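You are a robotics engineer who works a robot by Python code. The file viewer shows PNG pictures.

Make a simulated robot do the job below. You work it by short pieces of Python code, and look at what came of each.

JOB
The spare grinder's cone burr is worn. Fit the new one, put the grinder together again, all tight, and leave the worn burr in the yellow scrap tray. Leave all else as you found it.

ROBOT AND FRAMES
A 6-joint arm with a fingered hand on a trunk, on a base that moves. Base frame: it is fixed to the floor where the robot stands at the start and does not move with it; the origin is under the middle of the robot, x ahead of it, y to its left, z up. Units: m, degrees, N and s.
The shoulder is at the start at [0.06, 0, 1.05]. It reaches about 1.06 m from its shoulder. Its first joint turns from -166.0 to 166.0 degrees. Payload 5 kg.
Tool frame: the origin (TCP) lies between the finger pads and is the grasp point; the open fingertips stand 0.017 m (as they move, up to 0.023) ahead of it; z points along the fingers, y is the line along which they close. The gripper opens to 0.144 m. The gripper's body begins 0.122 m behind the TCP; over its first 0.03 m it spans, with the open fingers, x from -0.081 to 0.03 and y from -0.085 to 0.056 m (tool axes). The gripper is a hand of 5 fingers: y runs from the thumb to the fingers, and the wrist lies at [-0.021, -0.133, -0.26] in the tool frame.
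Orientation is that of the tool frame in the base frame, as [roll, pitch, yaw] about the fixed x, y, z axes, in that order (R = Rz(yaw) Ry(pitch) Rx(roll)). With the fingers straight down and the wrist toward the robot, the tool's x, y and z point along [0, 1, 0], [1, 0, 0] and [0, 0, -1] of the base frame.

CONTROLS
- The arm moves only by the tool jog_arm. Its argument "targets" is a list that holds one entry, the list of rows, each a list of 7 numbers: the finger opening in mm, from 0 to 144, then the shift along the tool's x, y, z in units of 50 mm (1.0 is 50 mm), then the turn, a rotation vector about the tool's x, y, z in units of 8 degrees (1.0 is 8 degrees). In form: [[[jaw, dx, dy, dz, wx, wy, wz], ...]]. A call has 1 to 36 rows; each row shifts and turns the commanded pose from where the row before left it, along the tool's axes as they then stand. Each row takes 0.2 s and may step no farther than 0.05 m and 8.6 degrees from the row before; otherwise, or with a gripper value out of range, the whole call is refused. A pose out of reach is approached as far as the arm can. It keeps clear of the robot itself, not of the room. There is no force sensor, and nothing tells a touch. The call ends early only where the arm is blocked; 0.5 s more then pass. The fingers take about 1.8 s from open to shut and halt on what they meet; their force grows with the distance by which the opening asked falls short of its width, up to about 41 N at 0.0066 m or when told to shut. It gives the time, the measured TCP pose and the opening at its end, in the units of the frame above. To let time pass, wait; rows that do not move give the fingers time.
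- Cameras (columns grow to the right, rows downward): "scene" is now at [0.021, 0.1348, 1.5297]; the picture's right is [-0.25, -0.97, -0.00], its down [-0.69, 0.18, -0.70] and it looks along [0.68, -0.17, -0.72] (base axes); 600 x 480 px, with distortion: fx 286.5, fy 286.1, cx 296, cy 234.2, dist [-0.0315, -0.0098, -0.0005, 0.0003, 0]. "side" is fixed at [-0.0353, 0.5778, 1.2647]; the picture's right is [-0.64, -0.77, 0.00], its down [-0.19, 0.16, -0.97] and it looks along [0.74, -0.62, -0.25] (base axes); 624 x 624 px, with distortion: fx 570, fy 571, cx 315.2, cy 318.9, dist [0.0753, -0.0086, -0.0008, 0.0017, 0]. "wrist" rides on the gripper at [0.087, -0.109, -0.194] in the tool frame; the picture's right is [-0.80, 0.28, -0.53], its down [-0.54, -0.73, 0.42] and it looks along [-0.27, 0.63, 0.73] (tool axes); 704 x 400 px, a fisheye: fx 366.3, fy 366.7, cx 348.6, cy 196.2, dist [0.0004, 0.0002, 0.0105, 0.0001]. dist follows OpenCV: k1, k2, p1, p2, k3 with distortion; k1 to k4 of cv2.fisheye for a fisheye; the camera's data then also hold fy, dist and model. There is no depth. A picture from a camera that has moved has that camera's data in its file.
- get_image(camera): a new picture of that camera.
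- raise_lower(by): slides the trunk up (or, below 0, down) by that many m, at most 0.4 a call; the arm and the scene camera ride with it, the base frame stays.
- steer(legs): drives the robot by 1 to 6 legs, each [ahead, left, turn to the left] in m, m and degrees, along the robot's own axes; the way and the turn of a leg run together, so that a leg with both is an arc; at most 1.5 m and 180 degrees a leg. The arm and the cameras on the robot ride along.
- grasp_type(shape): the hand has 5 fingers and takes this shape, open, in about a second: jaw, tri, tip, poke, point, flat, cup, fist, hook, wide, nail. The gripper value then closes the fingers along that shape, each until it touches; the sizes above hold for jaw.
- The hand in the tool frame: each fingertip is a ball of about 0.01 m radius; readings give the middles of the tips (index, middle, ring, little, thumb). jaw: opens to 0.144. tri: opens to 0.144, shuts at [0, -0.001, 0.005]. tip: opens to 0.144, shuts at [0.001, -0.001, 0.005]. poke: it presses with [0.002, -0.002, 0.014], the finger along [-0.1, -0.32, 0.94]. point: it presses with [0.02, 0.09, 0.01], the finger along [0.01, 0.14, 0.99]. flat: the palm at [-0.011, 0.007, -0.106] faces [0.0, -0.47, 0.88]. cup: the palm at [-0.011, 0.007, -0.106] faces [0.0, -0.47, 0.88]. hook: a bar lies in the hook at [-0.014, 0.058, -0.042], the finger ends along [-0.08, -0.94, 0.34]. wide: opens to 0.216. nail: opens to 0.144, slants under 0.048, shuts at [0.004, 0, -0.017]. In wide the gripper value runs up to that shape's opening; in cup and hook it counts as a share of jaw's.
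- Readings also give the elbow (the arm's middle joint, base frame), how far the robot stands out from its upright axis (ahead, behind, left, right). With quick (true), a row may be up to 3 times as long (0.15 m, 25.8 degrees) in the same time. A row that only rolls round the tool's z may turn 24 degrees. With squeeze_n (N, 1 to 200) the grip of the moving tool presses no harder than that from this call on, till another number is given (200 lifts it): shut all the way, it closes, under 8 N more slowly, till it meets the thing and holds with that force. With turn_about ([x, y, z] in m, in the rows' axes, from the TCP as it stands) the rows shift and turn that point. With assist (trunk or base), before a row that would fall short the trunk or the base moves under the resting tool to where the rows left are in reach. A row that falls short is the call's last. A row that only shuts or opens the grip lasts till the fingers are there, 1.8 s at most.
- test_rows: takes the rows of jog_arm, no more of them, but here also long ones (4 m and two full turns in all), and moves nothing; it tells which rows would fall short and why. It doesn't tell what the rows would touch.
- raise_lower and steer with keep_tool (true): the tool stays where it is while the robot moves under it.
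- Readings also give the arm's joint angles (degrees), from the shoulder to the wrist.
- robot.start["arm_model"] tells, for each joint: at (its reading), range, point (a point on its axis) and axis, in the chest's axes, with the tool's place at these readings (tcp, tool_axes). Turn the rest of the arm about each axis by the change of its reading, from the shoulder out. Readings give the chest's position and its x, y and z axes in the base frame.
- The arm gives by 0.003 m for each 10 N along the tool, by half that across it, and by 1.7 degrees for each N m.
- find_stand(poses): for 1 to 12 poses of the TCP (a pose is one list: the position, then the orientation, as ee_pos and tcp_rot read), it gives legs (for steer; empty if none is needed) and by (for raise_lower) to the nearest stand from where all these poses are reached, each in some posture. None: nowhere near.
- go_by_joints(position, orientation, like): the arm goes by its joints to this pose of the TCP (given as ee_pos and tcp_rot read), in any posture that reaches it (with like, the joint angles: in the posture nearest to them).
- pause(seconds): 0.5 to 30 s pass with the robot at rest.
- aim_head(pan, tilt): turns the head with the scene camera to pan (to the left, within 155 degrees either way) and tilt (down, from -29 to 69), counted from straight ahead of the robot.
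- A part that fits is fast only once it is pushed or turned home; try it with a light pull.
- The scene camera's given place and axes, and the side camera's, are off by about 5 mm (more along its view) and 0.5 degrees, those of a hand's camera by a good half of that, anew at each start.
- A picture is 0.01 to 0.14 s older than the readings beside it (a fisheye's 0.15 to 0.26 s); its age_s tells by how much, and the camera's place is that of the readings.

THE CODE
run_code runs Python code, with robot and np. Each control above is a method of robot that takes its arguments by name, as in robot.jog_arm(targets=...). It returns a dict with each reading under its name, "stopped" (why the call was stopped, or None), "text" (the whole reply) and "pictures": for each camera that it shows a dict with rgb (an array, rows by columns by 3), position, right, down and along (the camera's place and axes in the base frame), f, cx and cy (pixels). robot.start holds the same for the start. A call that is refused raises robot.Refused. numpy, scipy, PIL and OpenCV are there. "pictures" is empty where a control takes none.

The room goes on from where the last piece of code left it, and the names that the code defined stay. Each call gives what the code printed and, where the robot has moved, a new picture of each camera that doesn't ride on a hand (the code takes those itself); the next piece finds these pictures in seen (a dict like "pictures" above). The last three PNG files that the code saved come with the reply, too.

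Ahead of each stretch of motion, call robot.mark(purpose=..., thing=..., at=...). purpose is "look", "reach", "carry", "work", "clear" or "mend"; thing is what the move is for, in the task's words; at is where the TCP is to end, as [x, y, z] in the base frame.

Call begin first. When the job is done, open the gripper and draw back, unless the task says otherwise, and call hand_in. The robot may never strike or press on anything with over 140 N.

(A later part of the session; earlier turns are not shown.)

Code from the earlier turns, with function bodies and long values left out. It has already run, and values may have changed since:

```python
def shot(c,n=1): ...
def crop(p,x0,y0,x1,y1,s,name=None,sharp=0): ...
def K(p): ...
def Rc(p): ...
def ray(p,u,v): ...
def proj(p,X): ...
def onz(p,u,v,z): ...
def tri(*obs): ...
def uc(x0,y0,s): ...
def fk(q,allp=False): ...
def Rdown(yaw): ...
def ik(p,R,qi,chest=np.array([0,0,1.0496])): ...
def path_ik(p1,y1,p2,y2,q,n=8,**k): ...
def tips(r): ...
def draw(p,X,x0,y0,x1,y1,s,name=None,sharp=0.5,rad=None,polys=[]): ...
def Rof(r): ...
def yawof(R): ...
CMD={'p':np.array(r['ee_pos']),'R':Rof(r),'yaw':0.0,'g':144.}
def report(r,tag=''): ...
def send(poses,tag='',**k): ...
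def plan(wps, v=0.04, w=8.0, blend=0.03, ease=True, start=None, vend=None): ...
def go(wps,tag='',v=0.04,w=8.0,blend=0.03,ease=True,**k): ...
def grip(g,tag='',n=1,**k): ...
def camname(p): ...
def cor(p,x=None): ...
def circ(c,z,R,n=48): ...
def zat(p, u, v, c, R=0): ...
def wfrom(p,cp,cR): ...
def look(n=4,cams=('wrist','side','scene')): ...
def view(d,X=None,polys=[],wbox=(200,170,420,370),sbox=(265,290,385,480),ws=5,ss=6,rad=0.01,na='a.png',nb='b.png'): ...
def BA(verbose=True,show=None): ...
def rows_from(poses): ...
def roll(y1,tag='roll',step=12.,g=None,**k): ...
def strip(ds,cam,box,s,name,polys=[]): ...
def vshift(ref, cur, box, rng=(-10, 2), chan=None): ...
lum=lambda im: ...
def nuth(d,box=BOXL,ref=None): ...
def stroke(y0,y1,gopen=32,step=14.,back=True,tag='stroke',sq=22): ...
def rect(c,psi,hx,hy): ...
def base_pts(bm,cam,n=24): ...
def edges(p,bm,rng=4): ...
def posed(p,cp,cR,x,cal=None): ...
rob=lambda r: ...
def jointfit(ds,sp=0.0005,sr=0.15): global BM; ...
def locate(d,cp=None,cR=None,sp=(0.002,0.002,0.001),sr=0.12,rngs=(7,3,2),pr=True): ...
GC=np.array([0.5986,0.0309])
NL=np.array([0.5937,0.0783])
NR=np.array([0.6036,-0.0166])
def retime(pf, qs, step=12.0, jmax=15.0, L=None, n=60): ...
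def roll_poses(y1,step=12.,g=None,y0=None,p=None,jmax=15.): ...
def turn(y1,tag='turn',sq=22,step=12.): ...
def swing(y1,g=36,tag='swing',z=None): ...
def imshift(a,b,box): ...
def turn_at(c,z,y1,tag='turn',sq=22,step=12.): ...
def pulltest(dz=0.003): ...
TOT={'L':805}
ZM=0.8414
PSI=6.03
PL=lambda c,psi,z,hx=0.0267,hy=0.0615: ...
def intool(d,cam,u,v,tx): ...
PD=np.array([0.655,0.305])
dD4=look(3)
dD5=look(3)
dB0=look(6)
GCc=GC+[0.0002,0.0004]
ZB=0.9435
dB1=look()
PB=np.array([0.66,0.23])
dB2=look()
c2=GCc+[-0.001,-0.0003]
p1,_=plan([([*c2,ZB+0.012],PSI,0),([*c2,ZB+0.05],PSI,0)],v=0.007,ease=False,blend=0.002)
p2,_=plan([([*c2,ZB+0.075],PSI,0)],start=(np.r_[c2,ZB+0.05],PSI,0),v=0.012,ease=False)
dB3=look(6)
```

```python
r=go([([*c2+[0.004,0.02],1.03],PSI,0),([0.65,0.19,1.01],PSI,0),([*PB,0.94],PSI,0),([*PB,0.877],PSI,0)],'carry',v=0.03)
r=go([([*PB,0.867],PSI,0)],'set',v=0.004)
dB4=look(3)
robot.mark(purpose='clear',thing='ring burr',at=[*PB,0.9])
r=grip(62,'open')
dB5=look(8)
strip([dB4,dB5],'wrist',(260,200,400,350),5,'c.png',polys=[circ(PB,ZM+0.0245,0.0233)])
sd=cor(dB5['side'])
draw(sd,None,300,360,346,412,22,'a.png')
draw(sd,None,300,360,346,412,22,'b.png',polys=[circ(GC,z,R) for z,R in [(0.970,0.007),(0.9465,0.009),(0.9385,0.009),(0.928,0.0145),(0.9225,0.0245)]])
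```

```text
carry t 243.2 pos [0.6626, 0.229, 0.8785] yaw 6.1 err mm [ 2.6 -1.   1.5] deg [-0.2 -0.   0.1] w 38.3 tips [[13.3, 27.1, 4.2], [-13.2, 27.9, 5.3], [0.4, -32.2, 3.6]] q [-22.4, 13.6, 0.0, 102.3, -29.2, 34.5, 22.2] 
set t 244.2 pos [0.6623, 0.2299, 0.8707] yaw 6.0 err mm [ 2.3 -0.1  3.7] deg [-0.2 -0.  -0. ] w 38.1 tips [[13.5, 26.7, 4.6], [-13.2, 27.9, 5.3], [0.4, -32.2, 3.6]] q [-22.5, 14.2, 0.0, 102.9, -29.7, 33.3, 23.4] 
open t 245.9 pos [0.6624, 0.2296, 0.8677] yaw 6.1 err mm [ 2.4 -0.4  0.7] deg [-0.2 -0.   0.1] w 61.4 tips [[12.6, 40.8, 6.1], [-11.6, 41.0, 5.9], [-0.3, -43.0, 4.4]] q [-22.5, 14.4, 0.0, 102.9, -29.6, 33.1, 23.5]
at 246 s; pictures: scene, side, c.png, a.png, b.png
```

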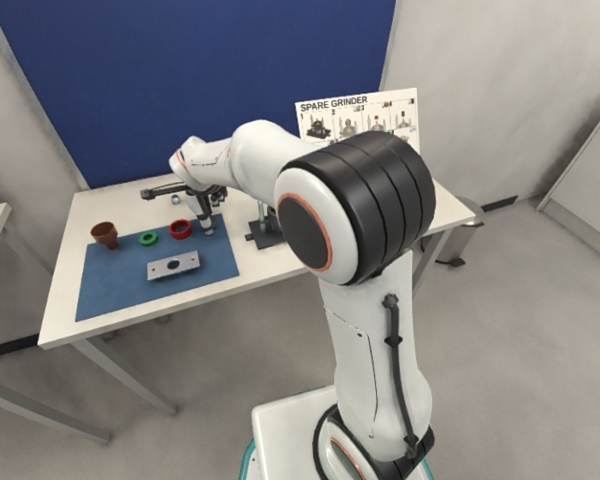

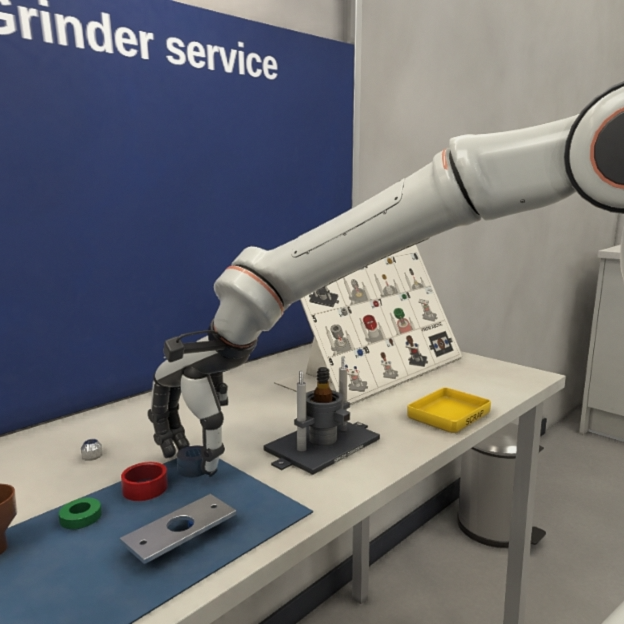

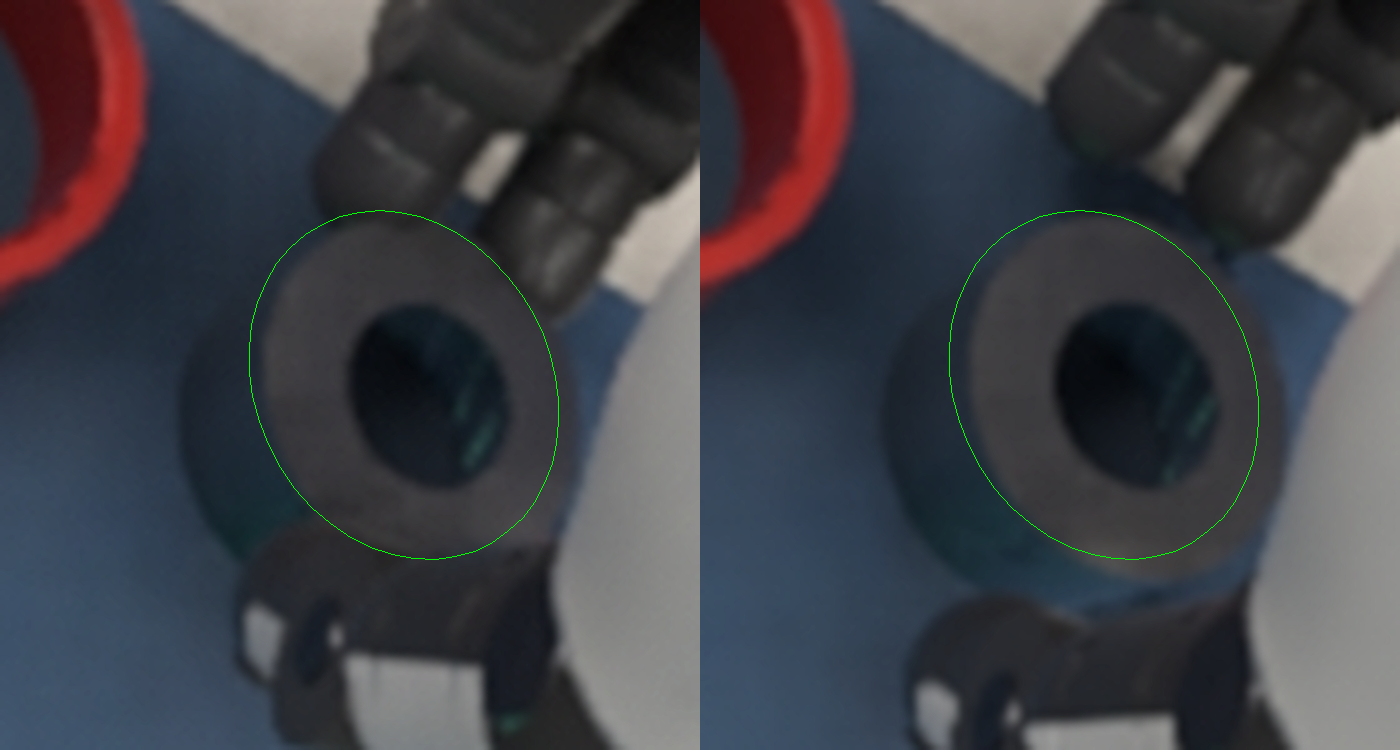

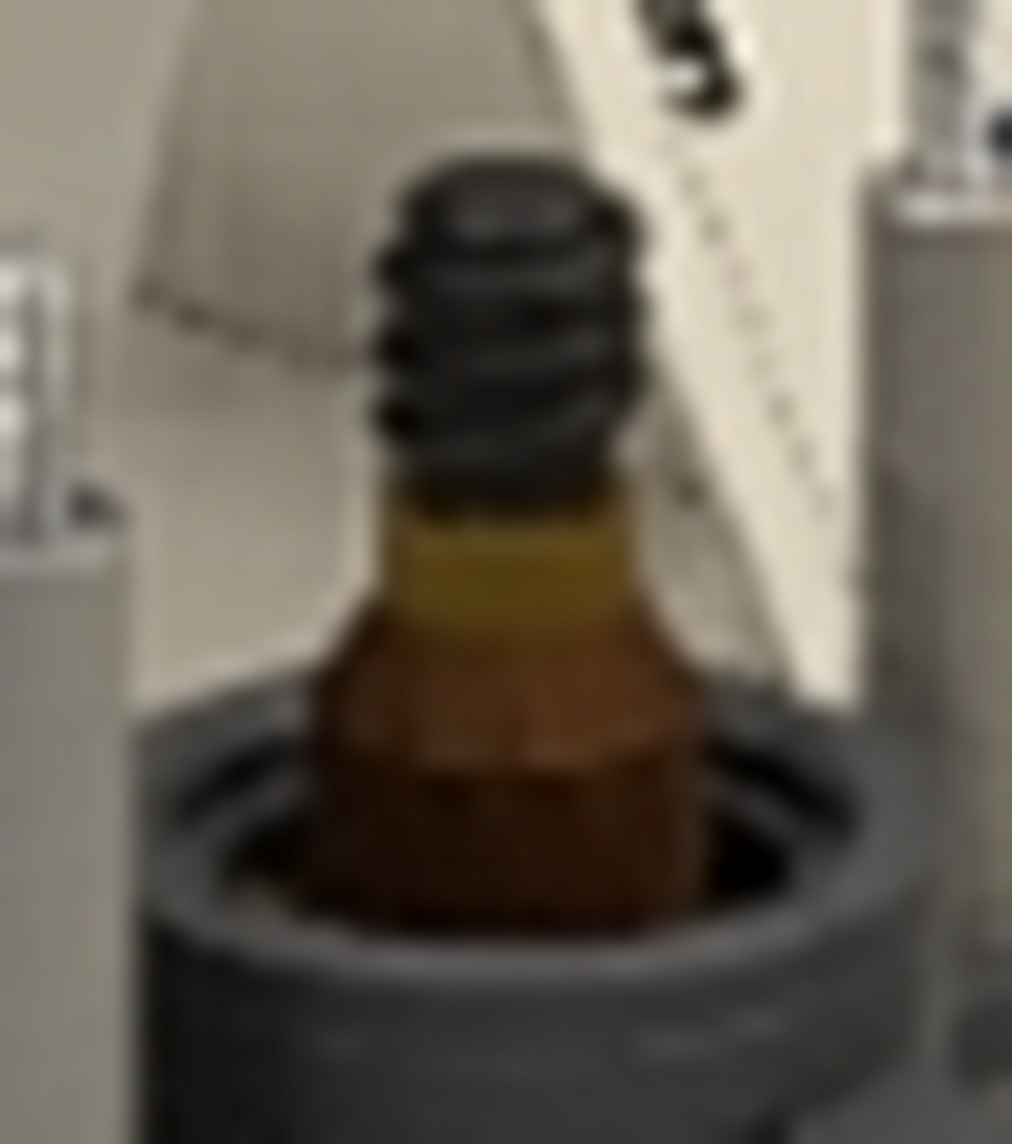

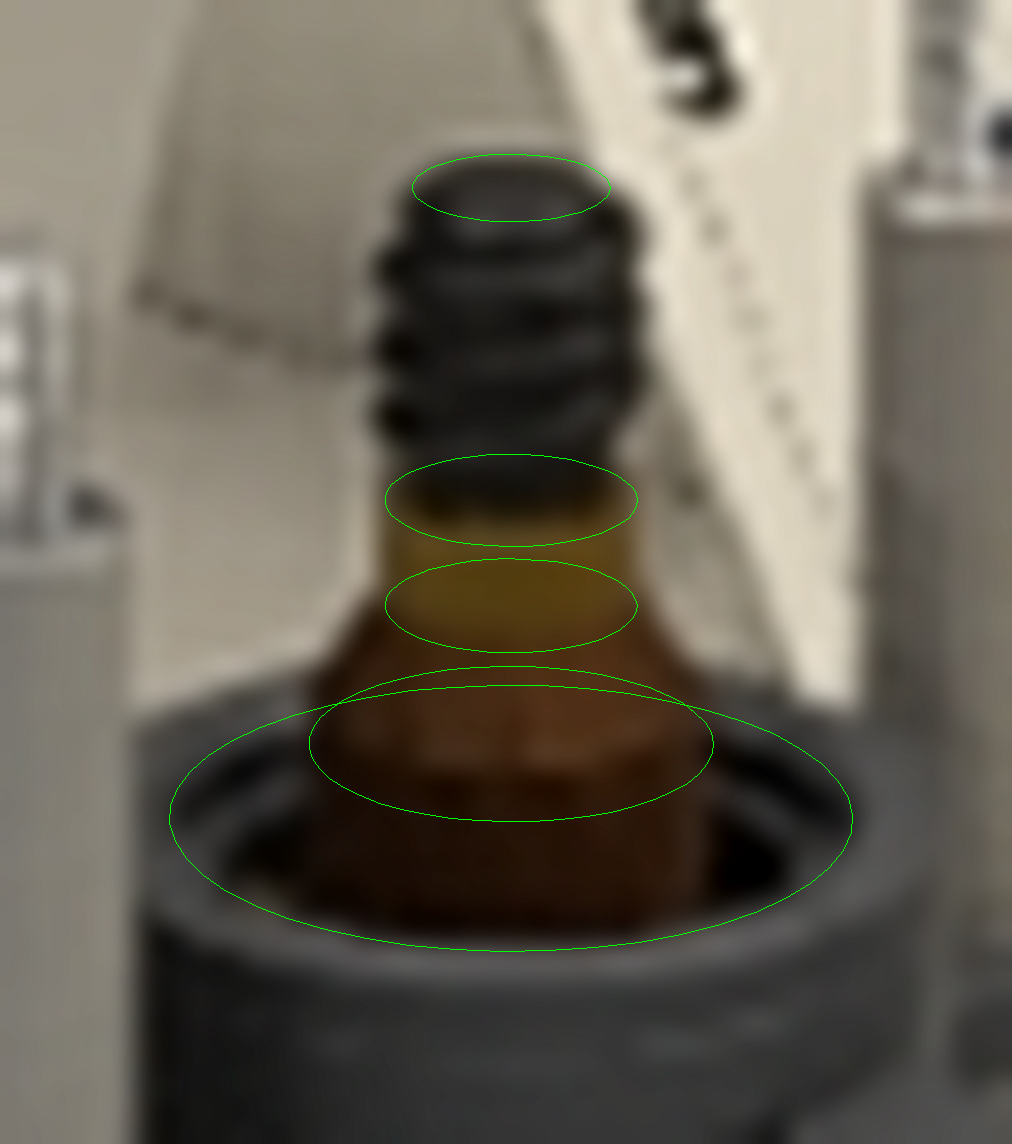

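```python
ZA=0.9695
robot.mark(purpose='reach',thing='feed screw',at=[*GC,ZA])
r=go([([*PB,0.93],PSI,62),([0.635,0.15,1.03],-45,40),([*GC,1.03],-105,30),([*GC,0.995],-110,28)],'toAuger')
dA0=look(6);x=locate(dA0)
view(dA0,polys=[circ(GC,z,R) for z,R in [(0.9695,0.007),(0.9228,0.0245)]]+[circ(NL,0.978,0.003),circ(NR,0.978,0.003)],sbox=(275,310,375,420),ss=10,rad=0.009,wbox=(220,200,400,370),ws=6)
```

```text
toAuger t 250.0 pos [0.6007, 0.0319, 0.9987] yaw -109.7 err mm [2.1 1.  3.7] deg [-0.5 -0.   0.3] w 27.9 tips [[11.8, 23.7, 6.4], [-14.0, 24.5, 5.4], [0.5, -24.6, 4.0]] q [-16.3, 22.9, 0.0, 72.8, -80.7, 134.3, 73.4] 
loc off mm [-1.3 -0.5  0.2] deg [-0.03  0.02 -0.05] sides [10 24  6 10] med px 0.10 sd [0.3 0.4 0.4]
at 250 s; pictures: scene, side, a.png, b.png
```

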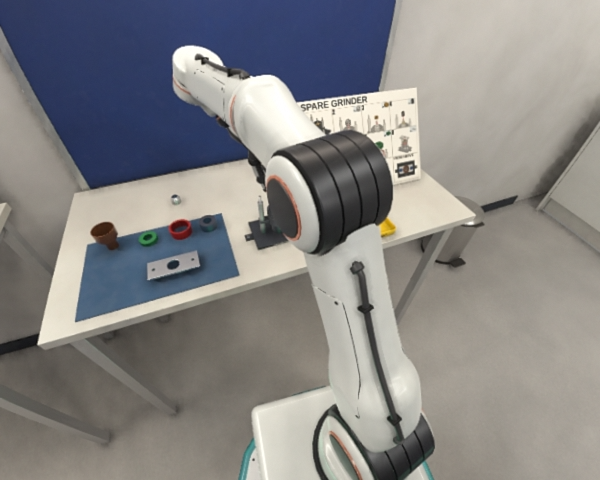

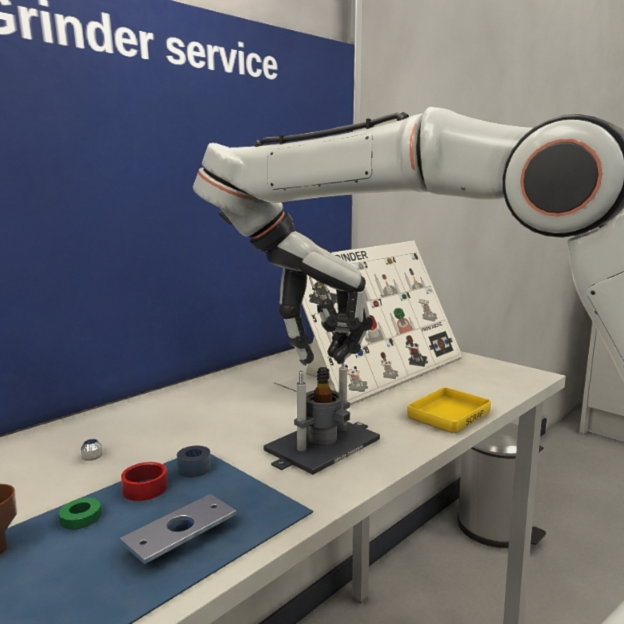

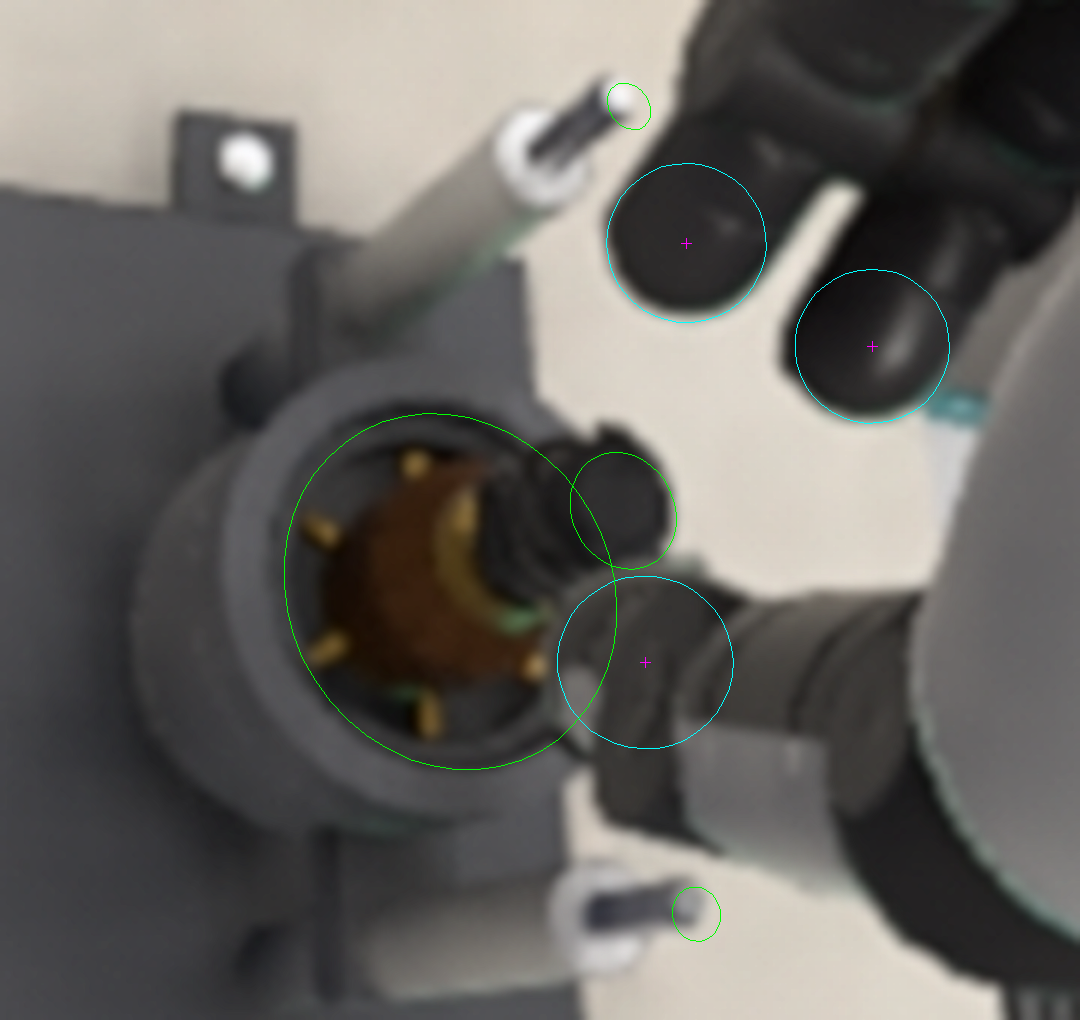

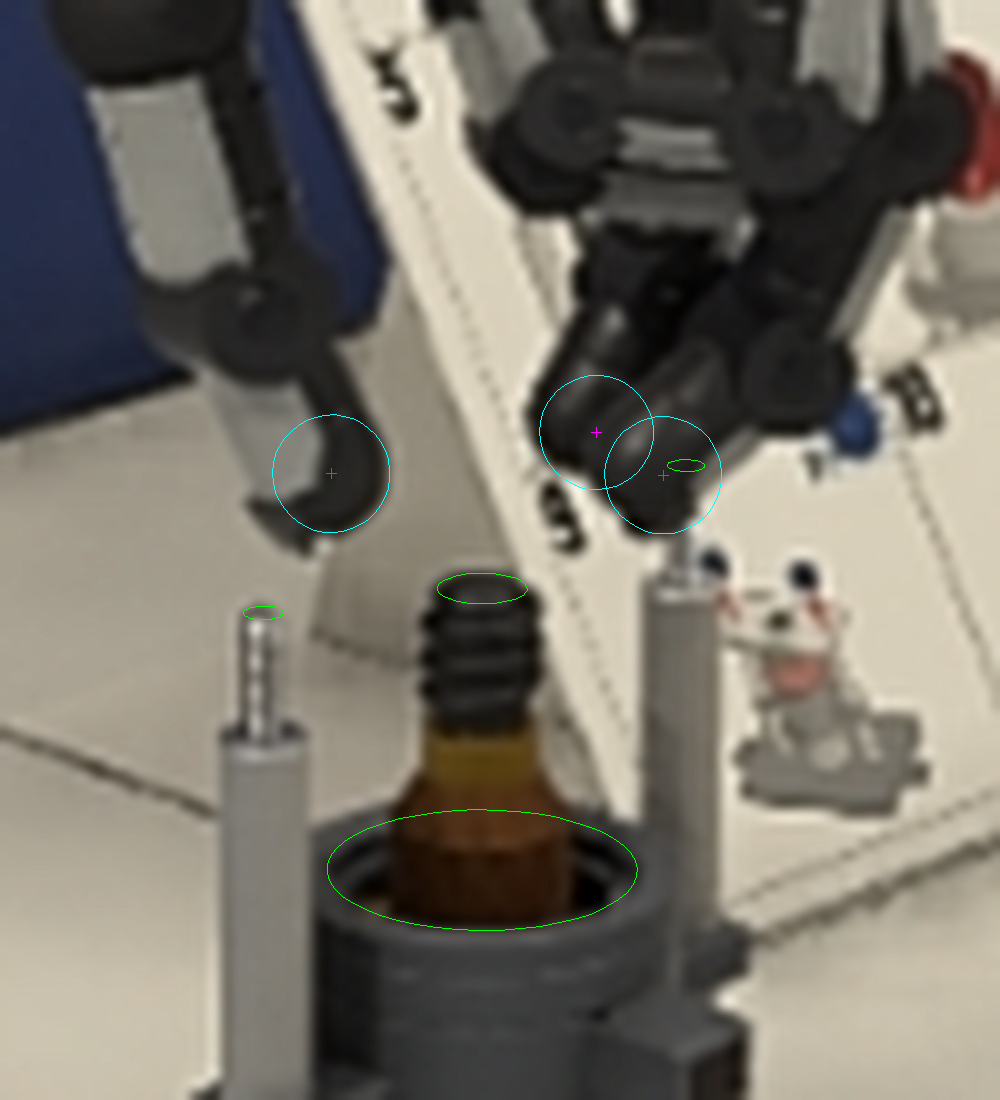

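```python
GCa=GC+[0.0002,0.0002]
ZA=0.9685
r=go([([*GCa,0.992],-48,26),([*GCa,0.98],-42,26),([*GCa,ZA],-42,26)],'down',v=0.008,blend=0.004)
dA1=look(4);locate(dA1)
r=grip(0,'close',squeeze_n=20)
dA2=look(4)
robot.mark(purpose='work',thing='feed screw',at=[*GCa,ZA+0.004])
r=go([([*GCa,ZA+0.004],-42,0)],'pull',v=0.002)
dA3=look(4)
view(dA3,polys=[circ(GC,z,R) for z,R in [(0.9695,0.007)]],sbox=None,ss=12,rad=0.009,wbox=(240,200,400,350),ws=6)
strip([dA1,dA2,dA3],'side',(295,345,355,410),8,'c.png',polys=[circ(GC,0.9475,0.009)])
```

```text
down t 252.9 pos [0.6003, 0.0309, 0.9694] yaw -42.0 err mm [ 1.5 -0.2  0.9] deg [-0.3  0.1  0. ] w 26.3 tips [[11.8, 22.7, 5.4], [-12.5, 22.9, 5.0], [-0.4, -23.6, 4.6]] q [-13.8, -1.1, 0.0, 106.8, -55.0, 67.4, 52.9] 
loc off mm [-1.2 -0.7 -0. ] deg [-0.04  0.    0.01] sides [ 4 24 16 16] med px 0.08 sd [0.3 0.3 0.4]
close t 254.0 pos [0.6003, 0.031, 0.9692] yaw -42.1 err mm [ 1.5 -0.1  0.7] deg [-0.3  0.1 -0.1] w 10.4 tips [[13.2, 13.1, 5.4], [-11.6, 15.1, 5.0], [-0.4, -15.5, 3.6]] q [-13.8, -1.1, 0.0, 106.8, -55.0, 67.4, 52.9] 
pull t 254.7 pos [0.6009, 0.0323, 0.9709] yaw -42.0 err mm [ 2.1  1.2 -1.6] deg [-0.4  0.2  0. ] w 9.8 tips [[13.2, 13.1, 5.4], [-12.9, 15.5, 5.6], [-0.4, -15.5, 3.6]] q [-13.9, -1.2, 0.0, 106.7, -55.0, 67.6, 52.7]
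at 255 s; pictures: scene, side, a.png, c.png
```

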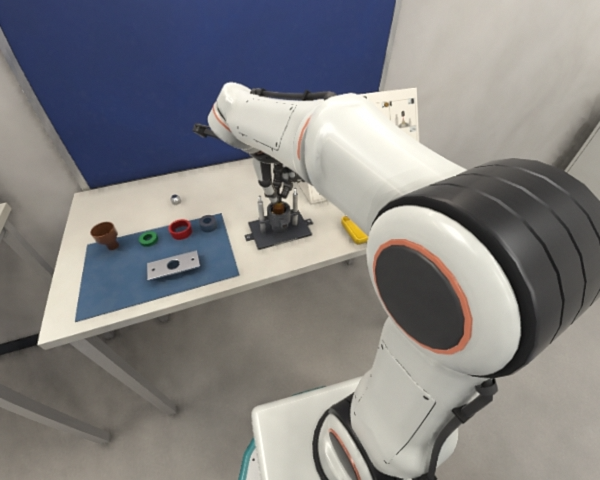

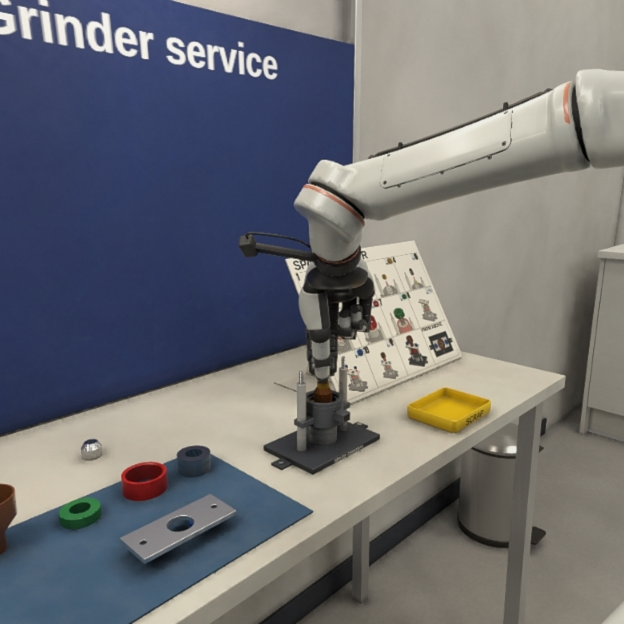

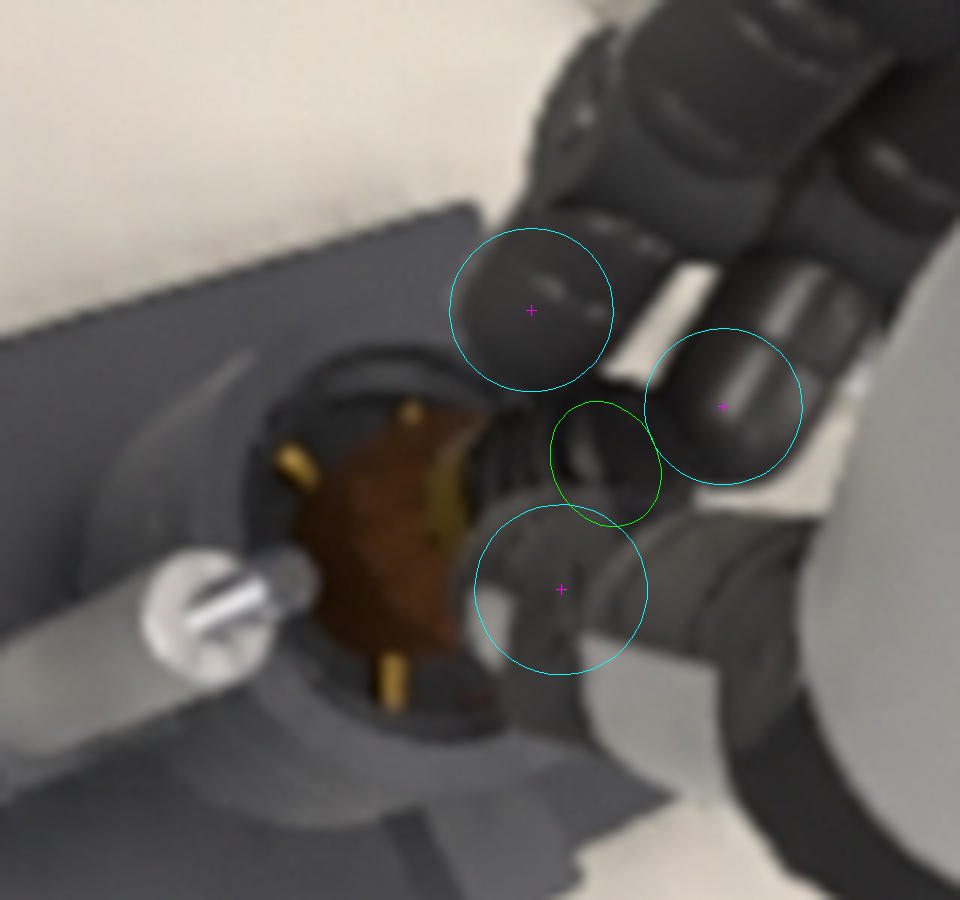

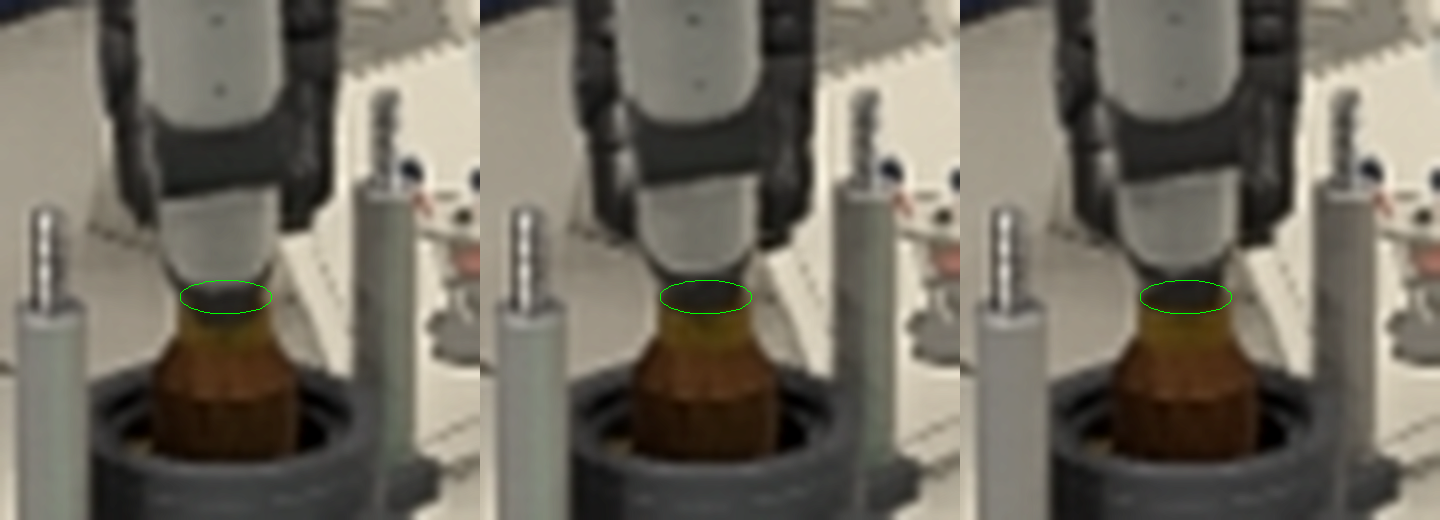

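```python
r=turn_at(GCa,ZA+0.0005,49,sq=22,step=10)
dA4=look(6)
view(dA4,polys=[circ(GC,z,R) for z,R in [(0.9695,0.007)]],sbox=None,ss=12,rad=0.009,wbox=(240,200,400,350),ws=6)
def toolgrid(d,tx=0.0):
    R,p=d['cmd']['R'],d['cmd']['p'];G_=[]
    for y in np.arange(-0.05,0.051,0.01): G_.append(p+np.array([[tx,y,-0.03],[tx,y,0.02]])@R.T)
    for z in np.arange(-0.03,0.021,0.01): G_.append(p+np.array([[tx,-0.05,z],[tx,0.05,z]])@R.T)
    return G_
draw(cor(dA4['side']),dA4['tips'][[0,4]],280,335,365,410,14,'b.png',polys=toolgrid(dA4,0.012),rad=0.009)
draw(cor(dA4['side']),None,280,335,365,410,14,'c.png')
```

```text
turn t 257.6 pos [0.5995, 0.0299, 0.971] yaw 48.9 err mm [ 0.7 -1.2  2. ] deg [-0.3 -0.3 -0.1] w 9.0 tips [[13.2, 11.6, 4.4], [-13.0, 12.8, 5.1], [1.3, -15.8, 4.6]] q [10.3, 4.3, 0.0, 100.5, 17.3, 69.9, -93.3]
at 258 s; pictures: scene, side, a.png, b.png, c.png
```

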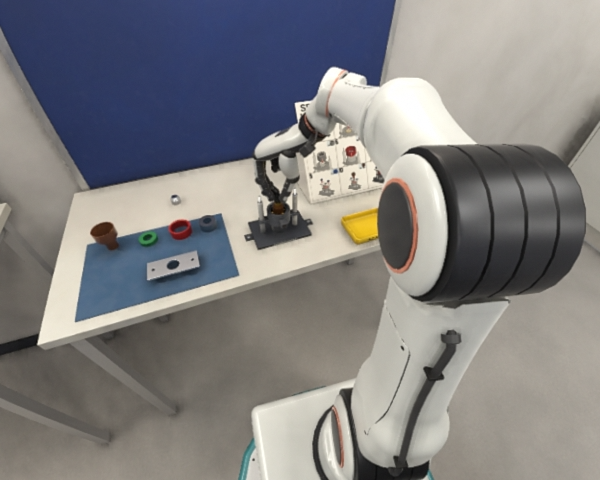

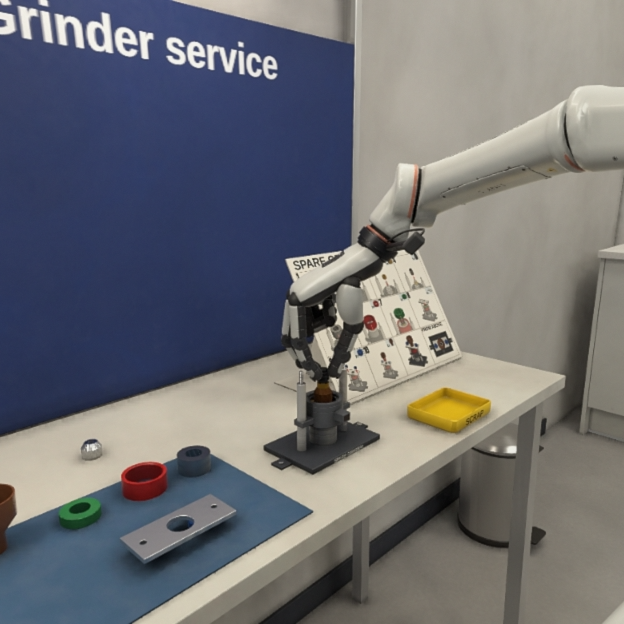

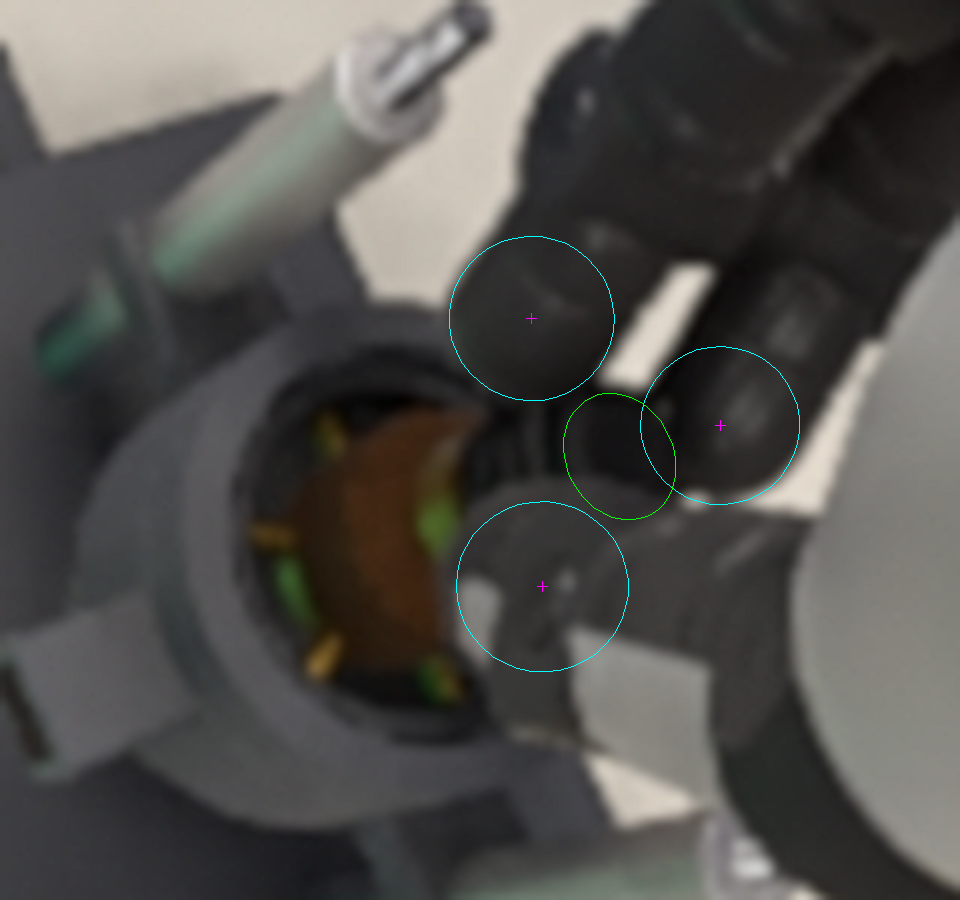

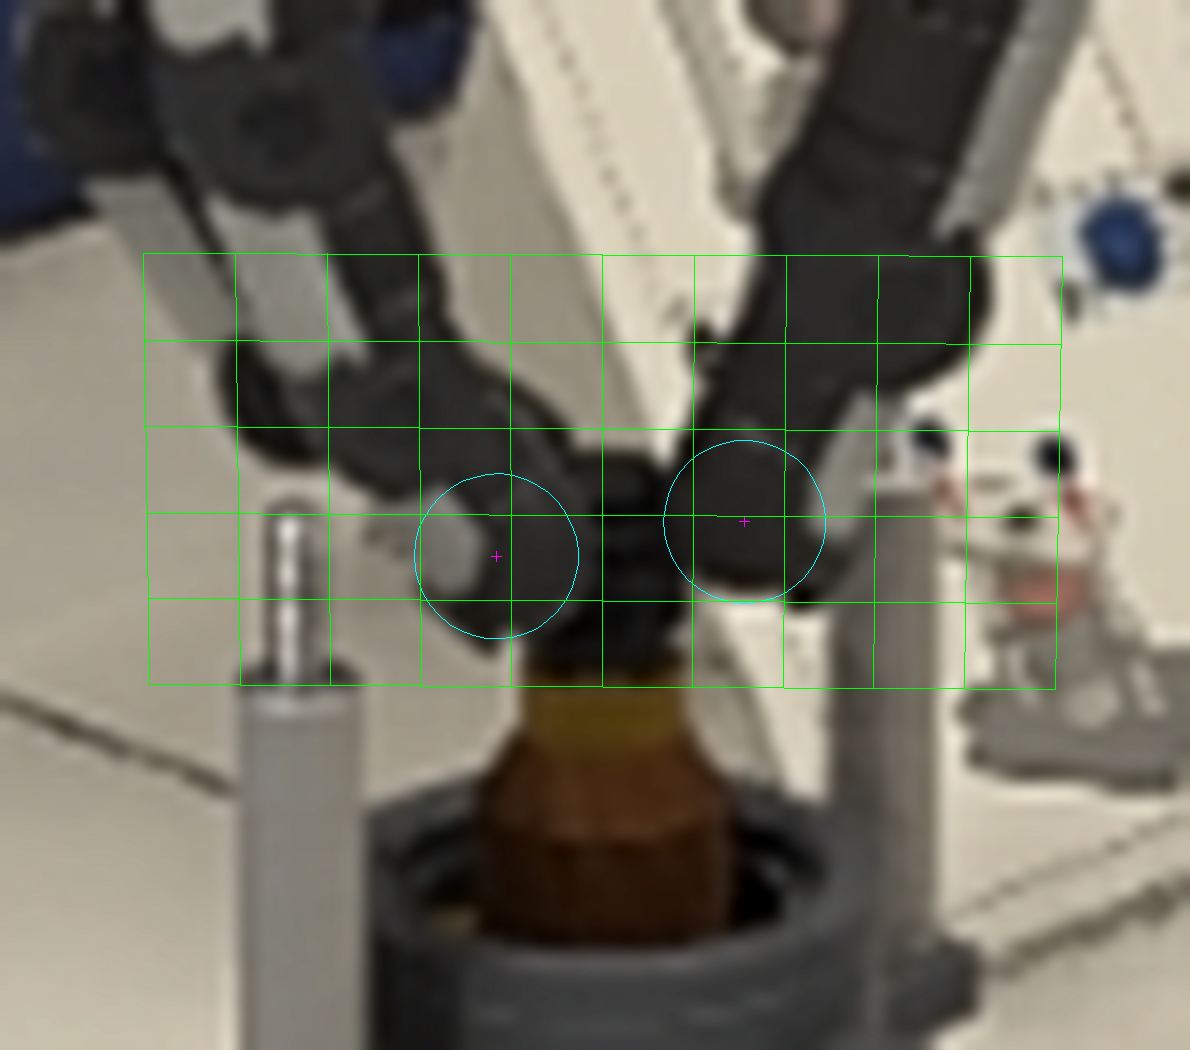

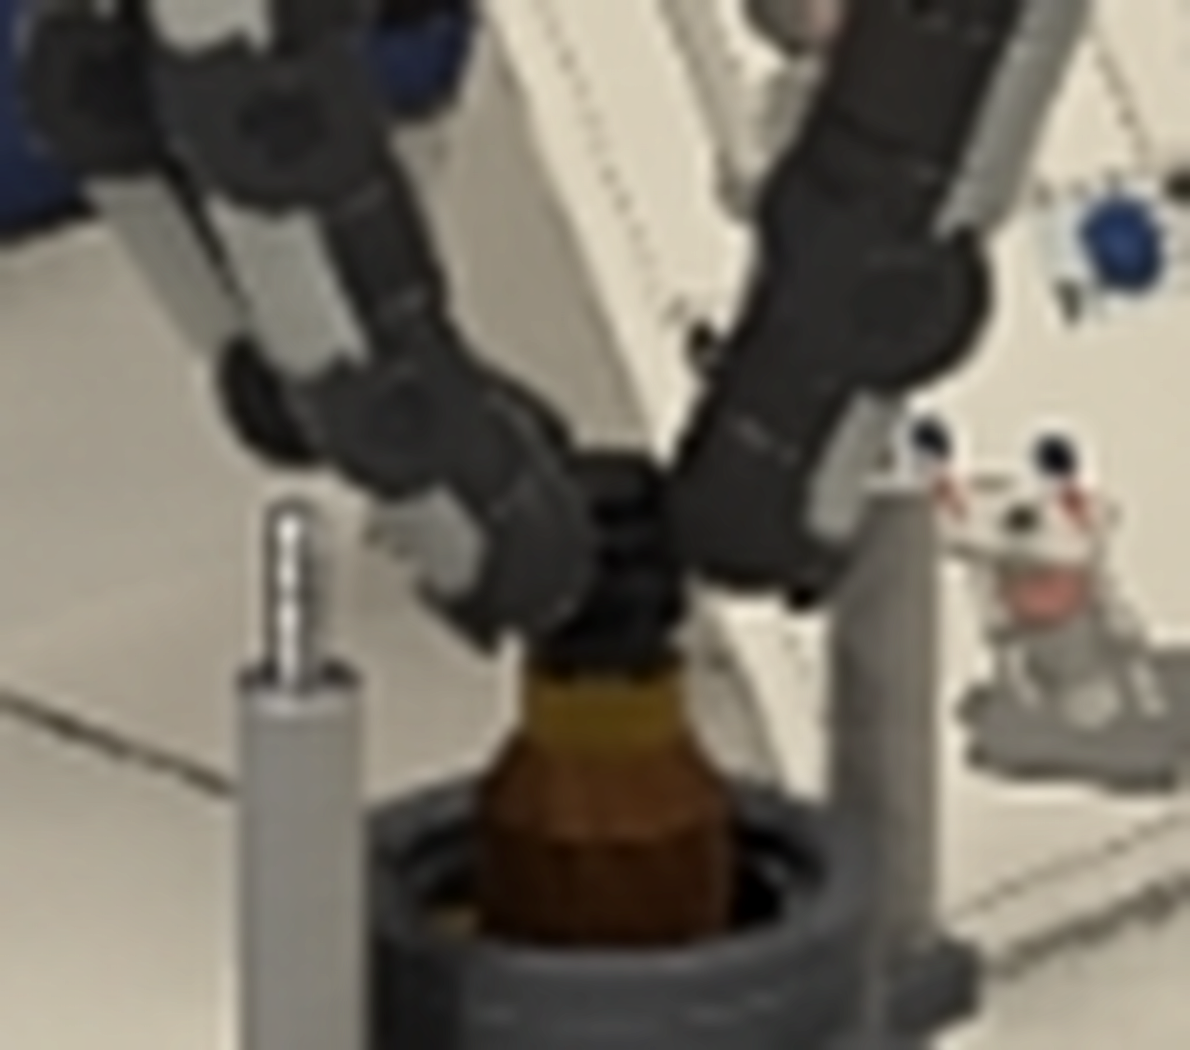

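```python
r=roll(58,step=10)
r=grip(24,'open')
dA5=look(6)
strip([dA0,dA5],'side',(305,360,341,400),20,'c.png',polys=[circ(GC,0.9695,0.007),circ(GC,0.9475,0.009)])
view(dA5,polys=[circ(GC,z,R) for z,R in [(0.9695,0.007)]],sbox=None,ss=12,rad=0.009,wbox=(240,200,400,350),ws=6)
```

```text
roll t 258.3 pos [0.5997, 0.0297, 0.971] yaw 57.8 err mm [ 0.9 -1.4  2. ] deg [-0.5 -0.2 -0.2] w 9.0 tips [[13.2, 11.6, 4.4], [-13.0, 12.8, 5.1], [1.3, -15.8, 4.6]] q [11.0, 7.6, 0.0, 96.6, 15.7, 77.6, -103.6] 
open t 260.4 pos [0.601, 0.0304, 0.9699] yaw 58.2 err mm [ 2.2 -0.7  0.9] deg [-0.4  0.   0.2] w 26.1 tips [[11.7, 22.0, 6.2], [-12.8, 22.3, 4.6], [0.2, -23.9, 3.3]] q [10.9, 7.9, 0.0, 96.2, 15.6, 78.0, -103.9]
at 260 s; pictures: scene, side, c.png, a.png
```

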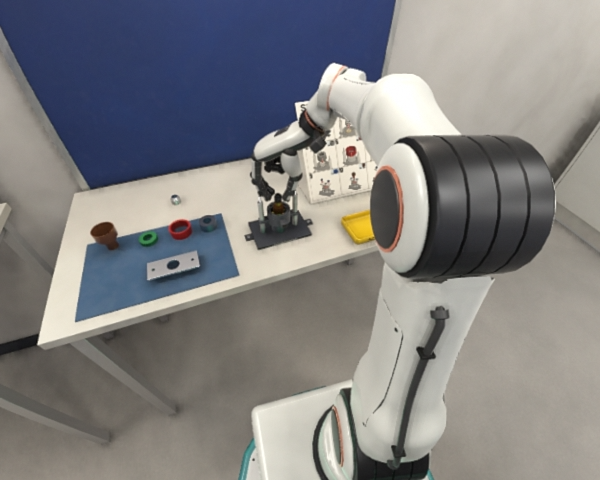

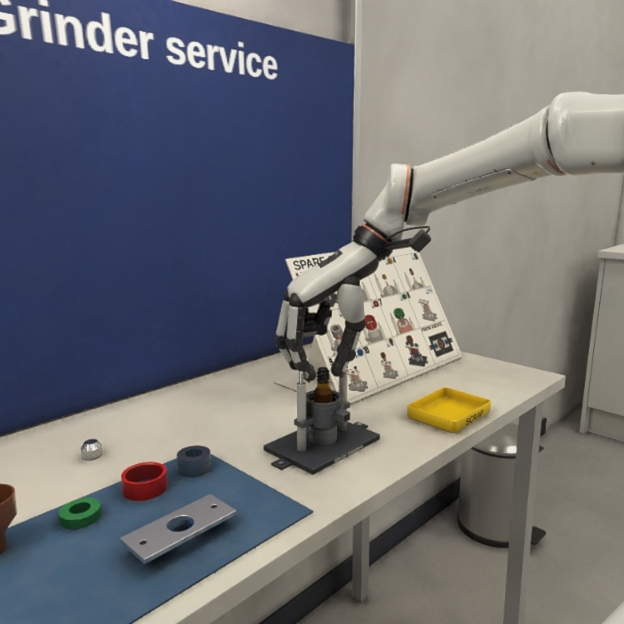

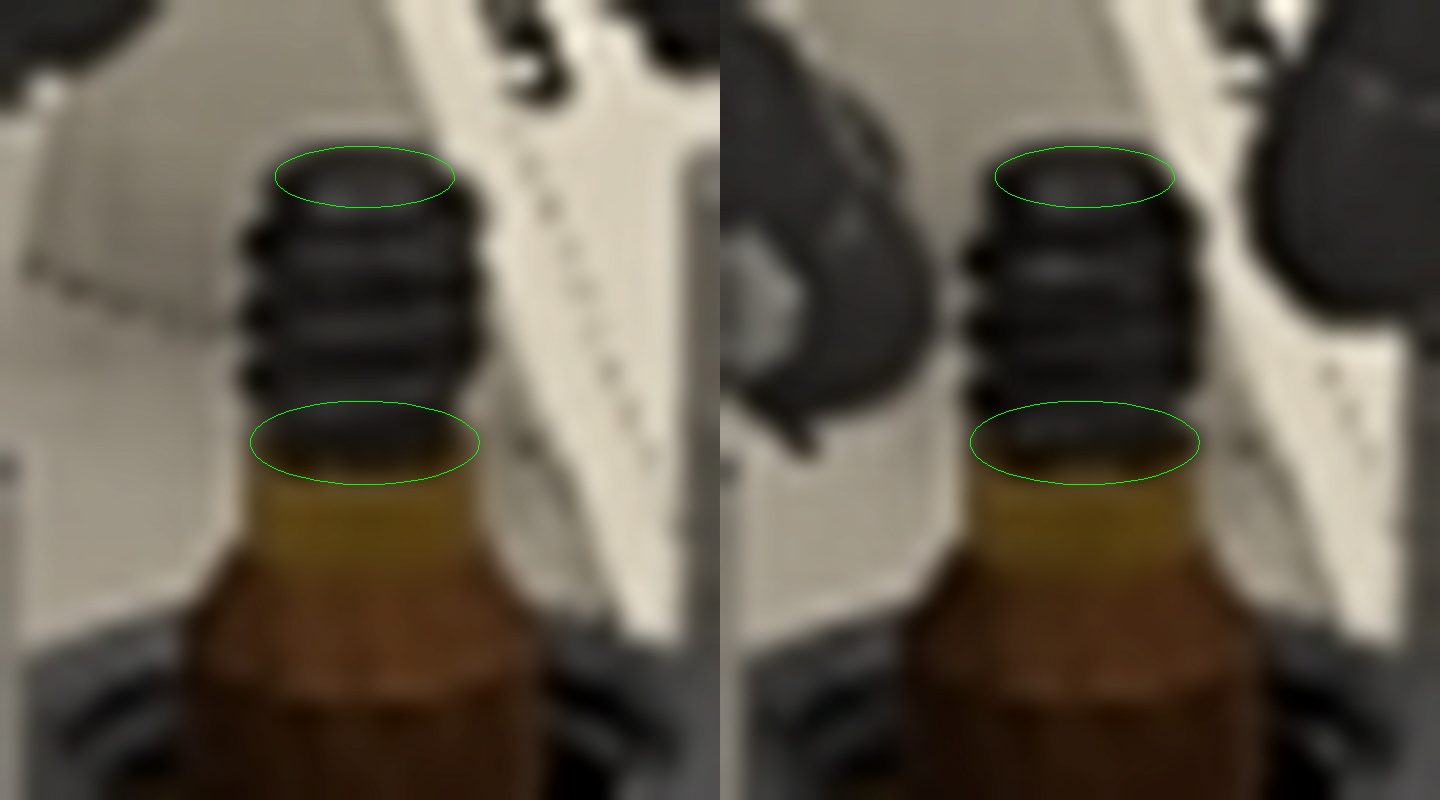

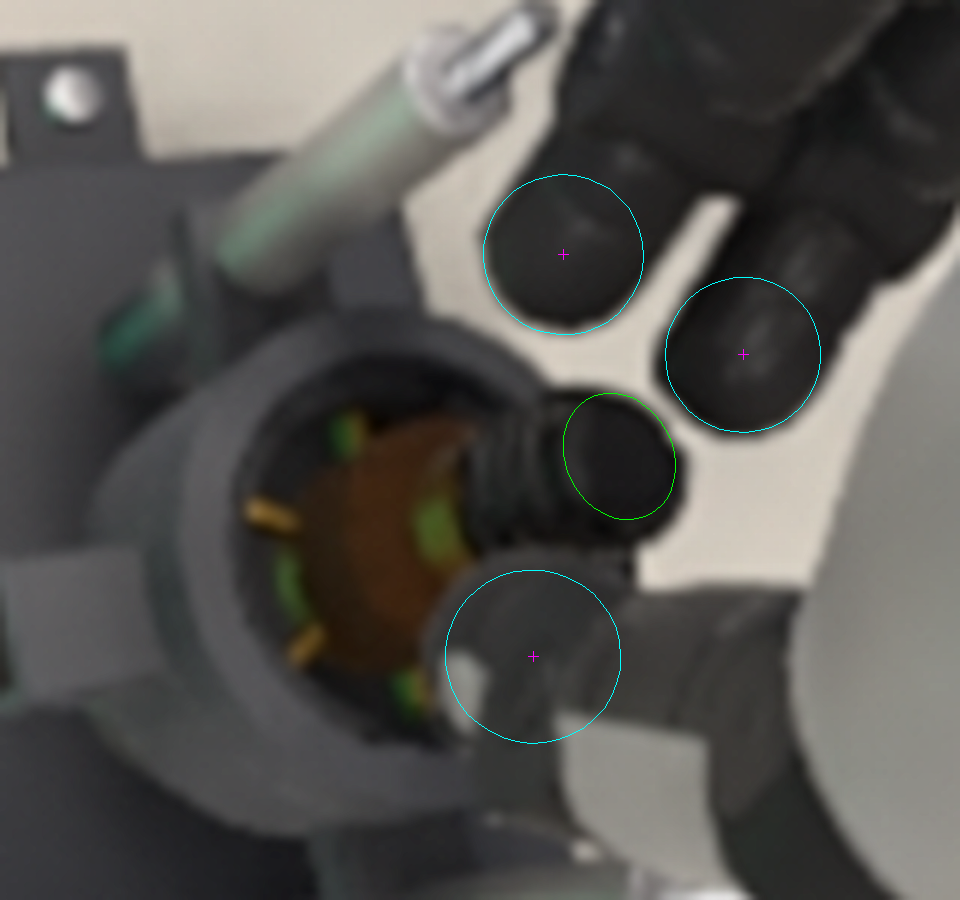

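```python
def topedge(d,cols=(322,325),rows=(356,372),thr=None):
    g=d['side']['rgb'].astype(float).mean(2)[rows[0]:rows[1],cols[0]:cols[1]].mean(1)
    j=len(g)-1
    while g[j]<75 and j>0: j-=1
    hi=g[max(j-2,0)];t=(hi+35)/2
    while g[j]<t and j>0: j-=1
    return rows[0]+j+(g[j]-t)/(g[j]-g[j+1])
A0=topedge(dA0);arise=lambda d:(A0-topedge(d))*1.6
print(arise(dB5),arise(dA4),arise(dA5))
TOT['A']=100;DA=[dA5]
def astroke(z,y0=-44,y1=58,g=24):
    p=np.r_[GCa,z];poses=[]
    if np.linalg.norm(p-CMD['p'])>1e-6: poses+=[(p,CMD['R'].copy(),g)]
    poses+=roll_poses(y0,12,g,p=p)+[(p,Rdown(y0),0)]+roll_poses(y1,12,0,y0=y0,p=p);CMD['yaw']=y1
    return send(poses,'astroke',squeeze_n=22)
zA=ZA+0.0005
for i in range(3):
    if i==2: zA+=0.001
    r=astroke(zA);TOT['A']+=102
    r=grip(24,'open')
    d=look(4,('side','wrist'));DA.append(d);print(TOT['A'],'rise %.2f'%arise(d))
strip([dA0]+DA,'side',(309,360,337,392),11,'c.png',polys=[circ(GC,0.9695,0.007)])
```

```text
-0.04328359091741732 0.2452663230241342 0.20466581195087202
astroke t 266.6 pos [0.6002, 0.0298, 0.9706] yaw 58.2 err mm [ 1.4 -1.3  1.6] deg [-0.4 -0.2  0.2] w 11.1 tips [[12.0, 11.3, 4.7], [-13.7, 13.3, 5.4], [2.4, -17.5, 3.4]] q [11.0, 7.7, 0.0, 96.6, 15.8, 77.7, -104.1] 
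open t 268.1 pos [0.6004, 0.0307, 0.9703] yaw 58.1 err mm [ 1.6 -0.4  1.3] deg [-0.3  0.1  0.1] w 23.6 tips [[12.2, 21.8, 5.3], [-12.6, 22.5, 4.3], [0.5, -23.9, 4.0]] q [10.9, 7.9, 0.0, 96.4, 15.7, 77.9, -103.9] 
202 rise 0.82
astroke t 274.3 pos [0.5987, 0.0302, 0.9705] yaw 58.3 err mm [-0.1 -0.9  1.5] deg [-0.4 -0.3  0.3] w 9.3 tips [[13.9, 11.2, 4.5], [-12.7, 14.7, 4.7], [1.9, -16.2, 3.8]] q [11.1, 7.6, 0.0, 96.7, 15.8, 77.8, -104.3] 
open t 275.8 pos [0.6001, 0.0307, 0.9699] yaw 58.2 err mm [ 1.3 -0.4  0.9] deg [-0.2  0.   0.2] w 24.6 tips [[13.4, 22.4, 5.4], [-11.4, 20.9, 5.8], [0.9, -24.2, 3.9]] q [10.9, 7.9, 0.0, 96.4, 15.8, 77.9, -103.9] 
304 rise 1.27
astroke t 282.2 pos [0.5985, 0.0287, 0.972] yaw 58.1 err mm [-0.3 -2.4  2. ] deg [-0.2 -0.3  0.1] w 10.5 tips [[11.0, 12.8, 3.7], [-12.2, 14.0, 5.4], [0.9, -15.9, 4.0]] q [11.1, 7.5, 0.0, 96.8, 16.0, 77.7, -104.1] 
open t 283.7 pos [0.5995, 0.0313, 0.9713] yaw 57.7 err mm [0.7 0.2 1.3] deg [-0.1 -0.1 -0.3] w 26.5 tips [[12.3, 21.4, 5.7], [-12.5, 22.2, 5.1], [-0.1, -24.4, 3.9]] q [11.0, 7.7, 0.0, 96.4, 15.9, 77.9, -103.7] 
406 rise 1.55
at 284 s; pictures: scene, side, c.png
```

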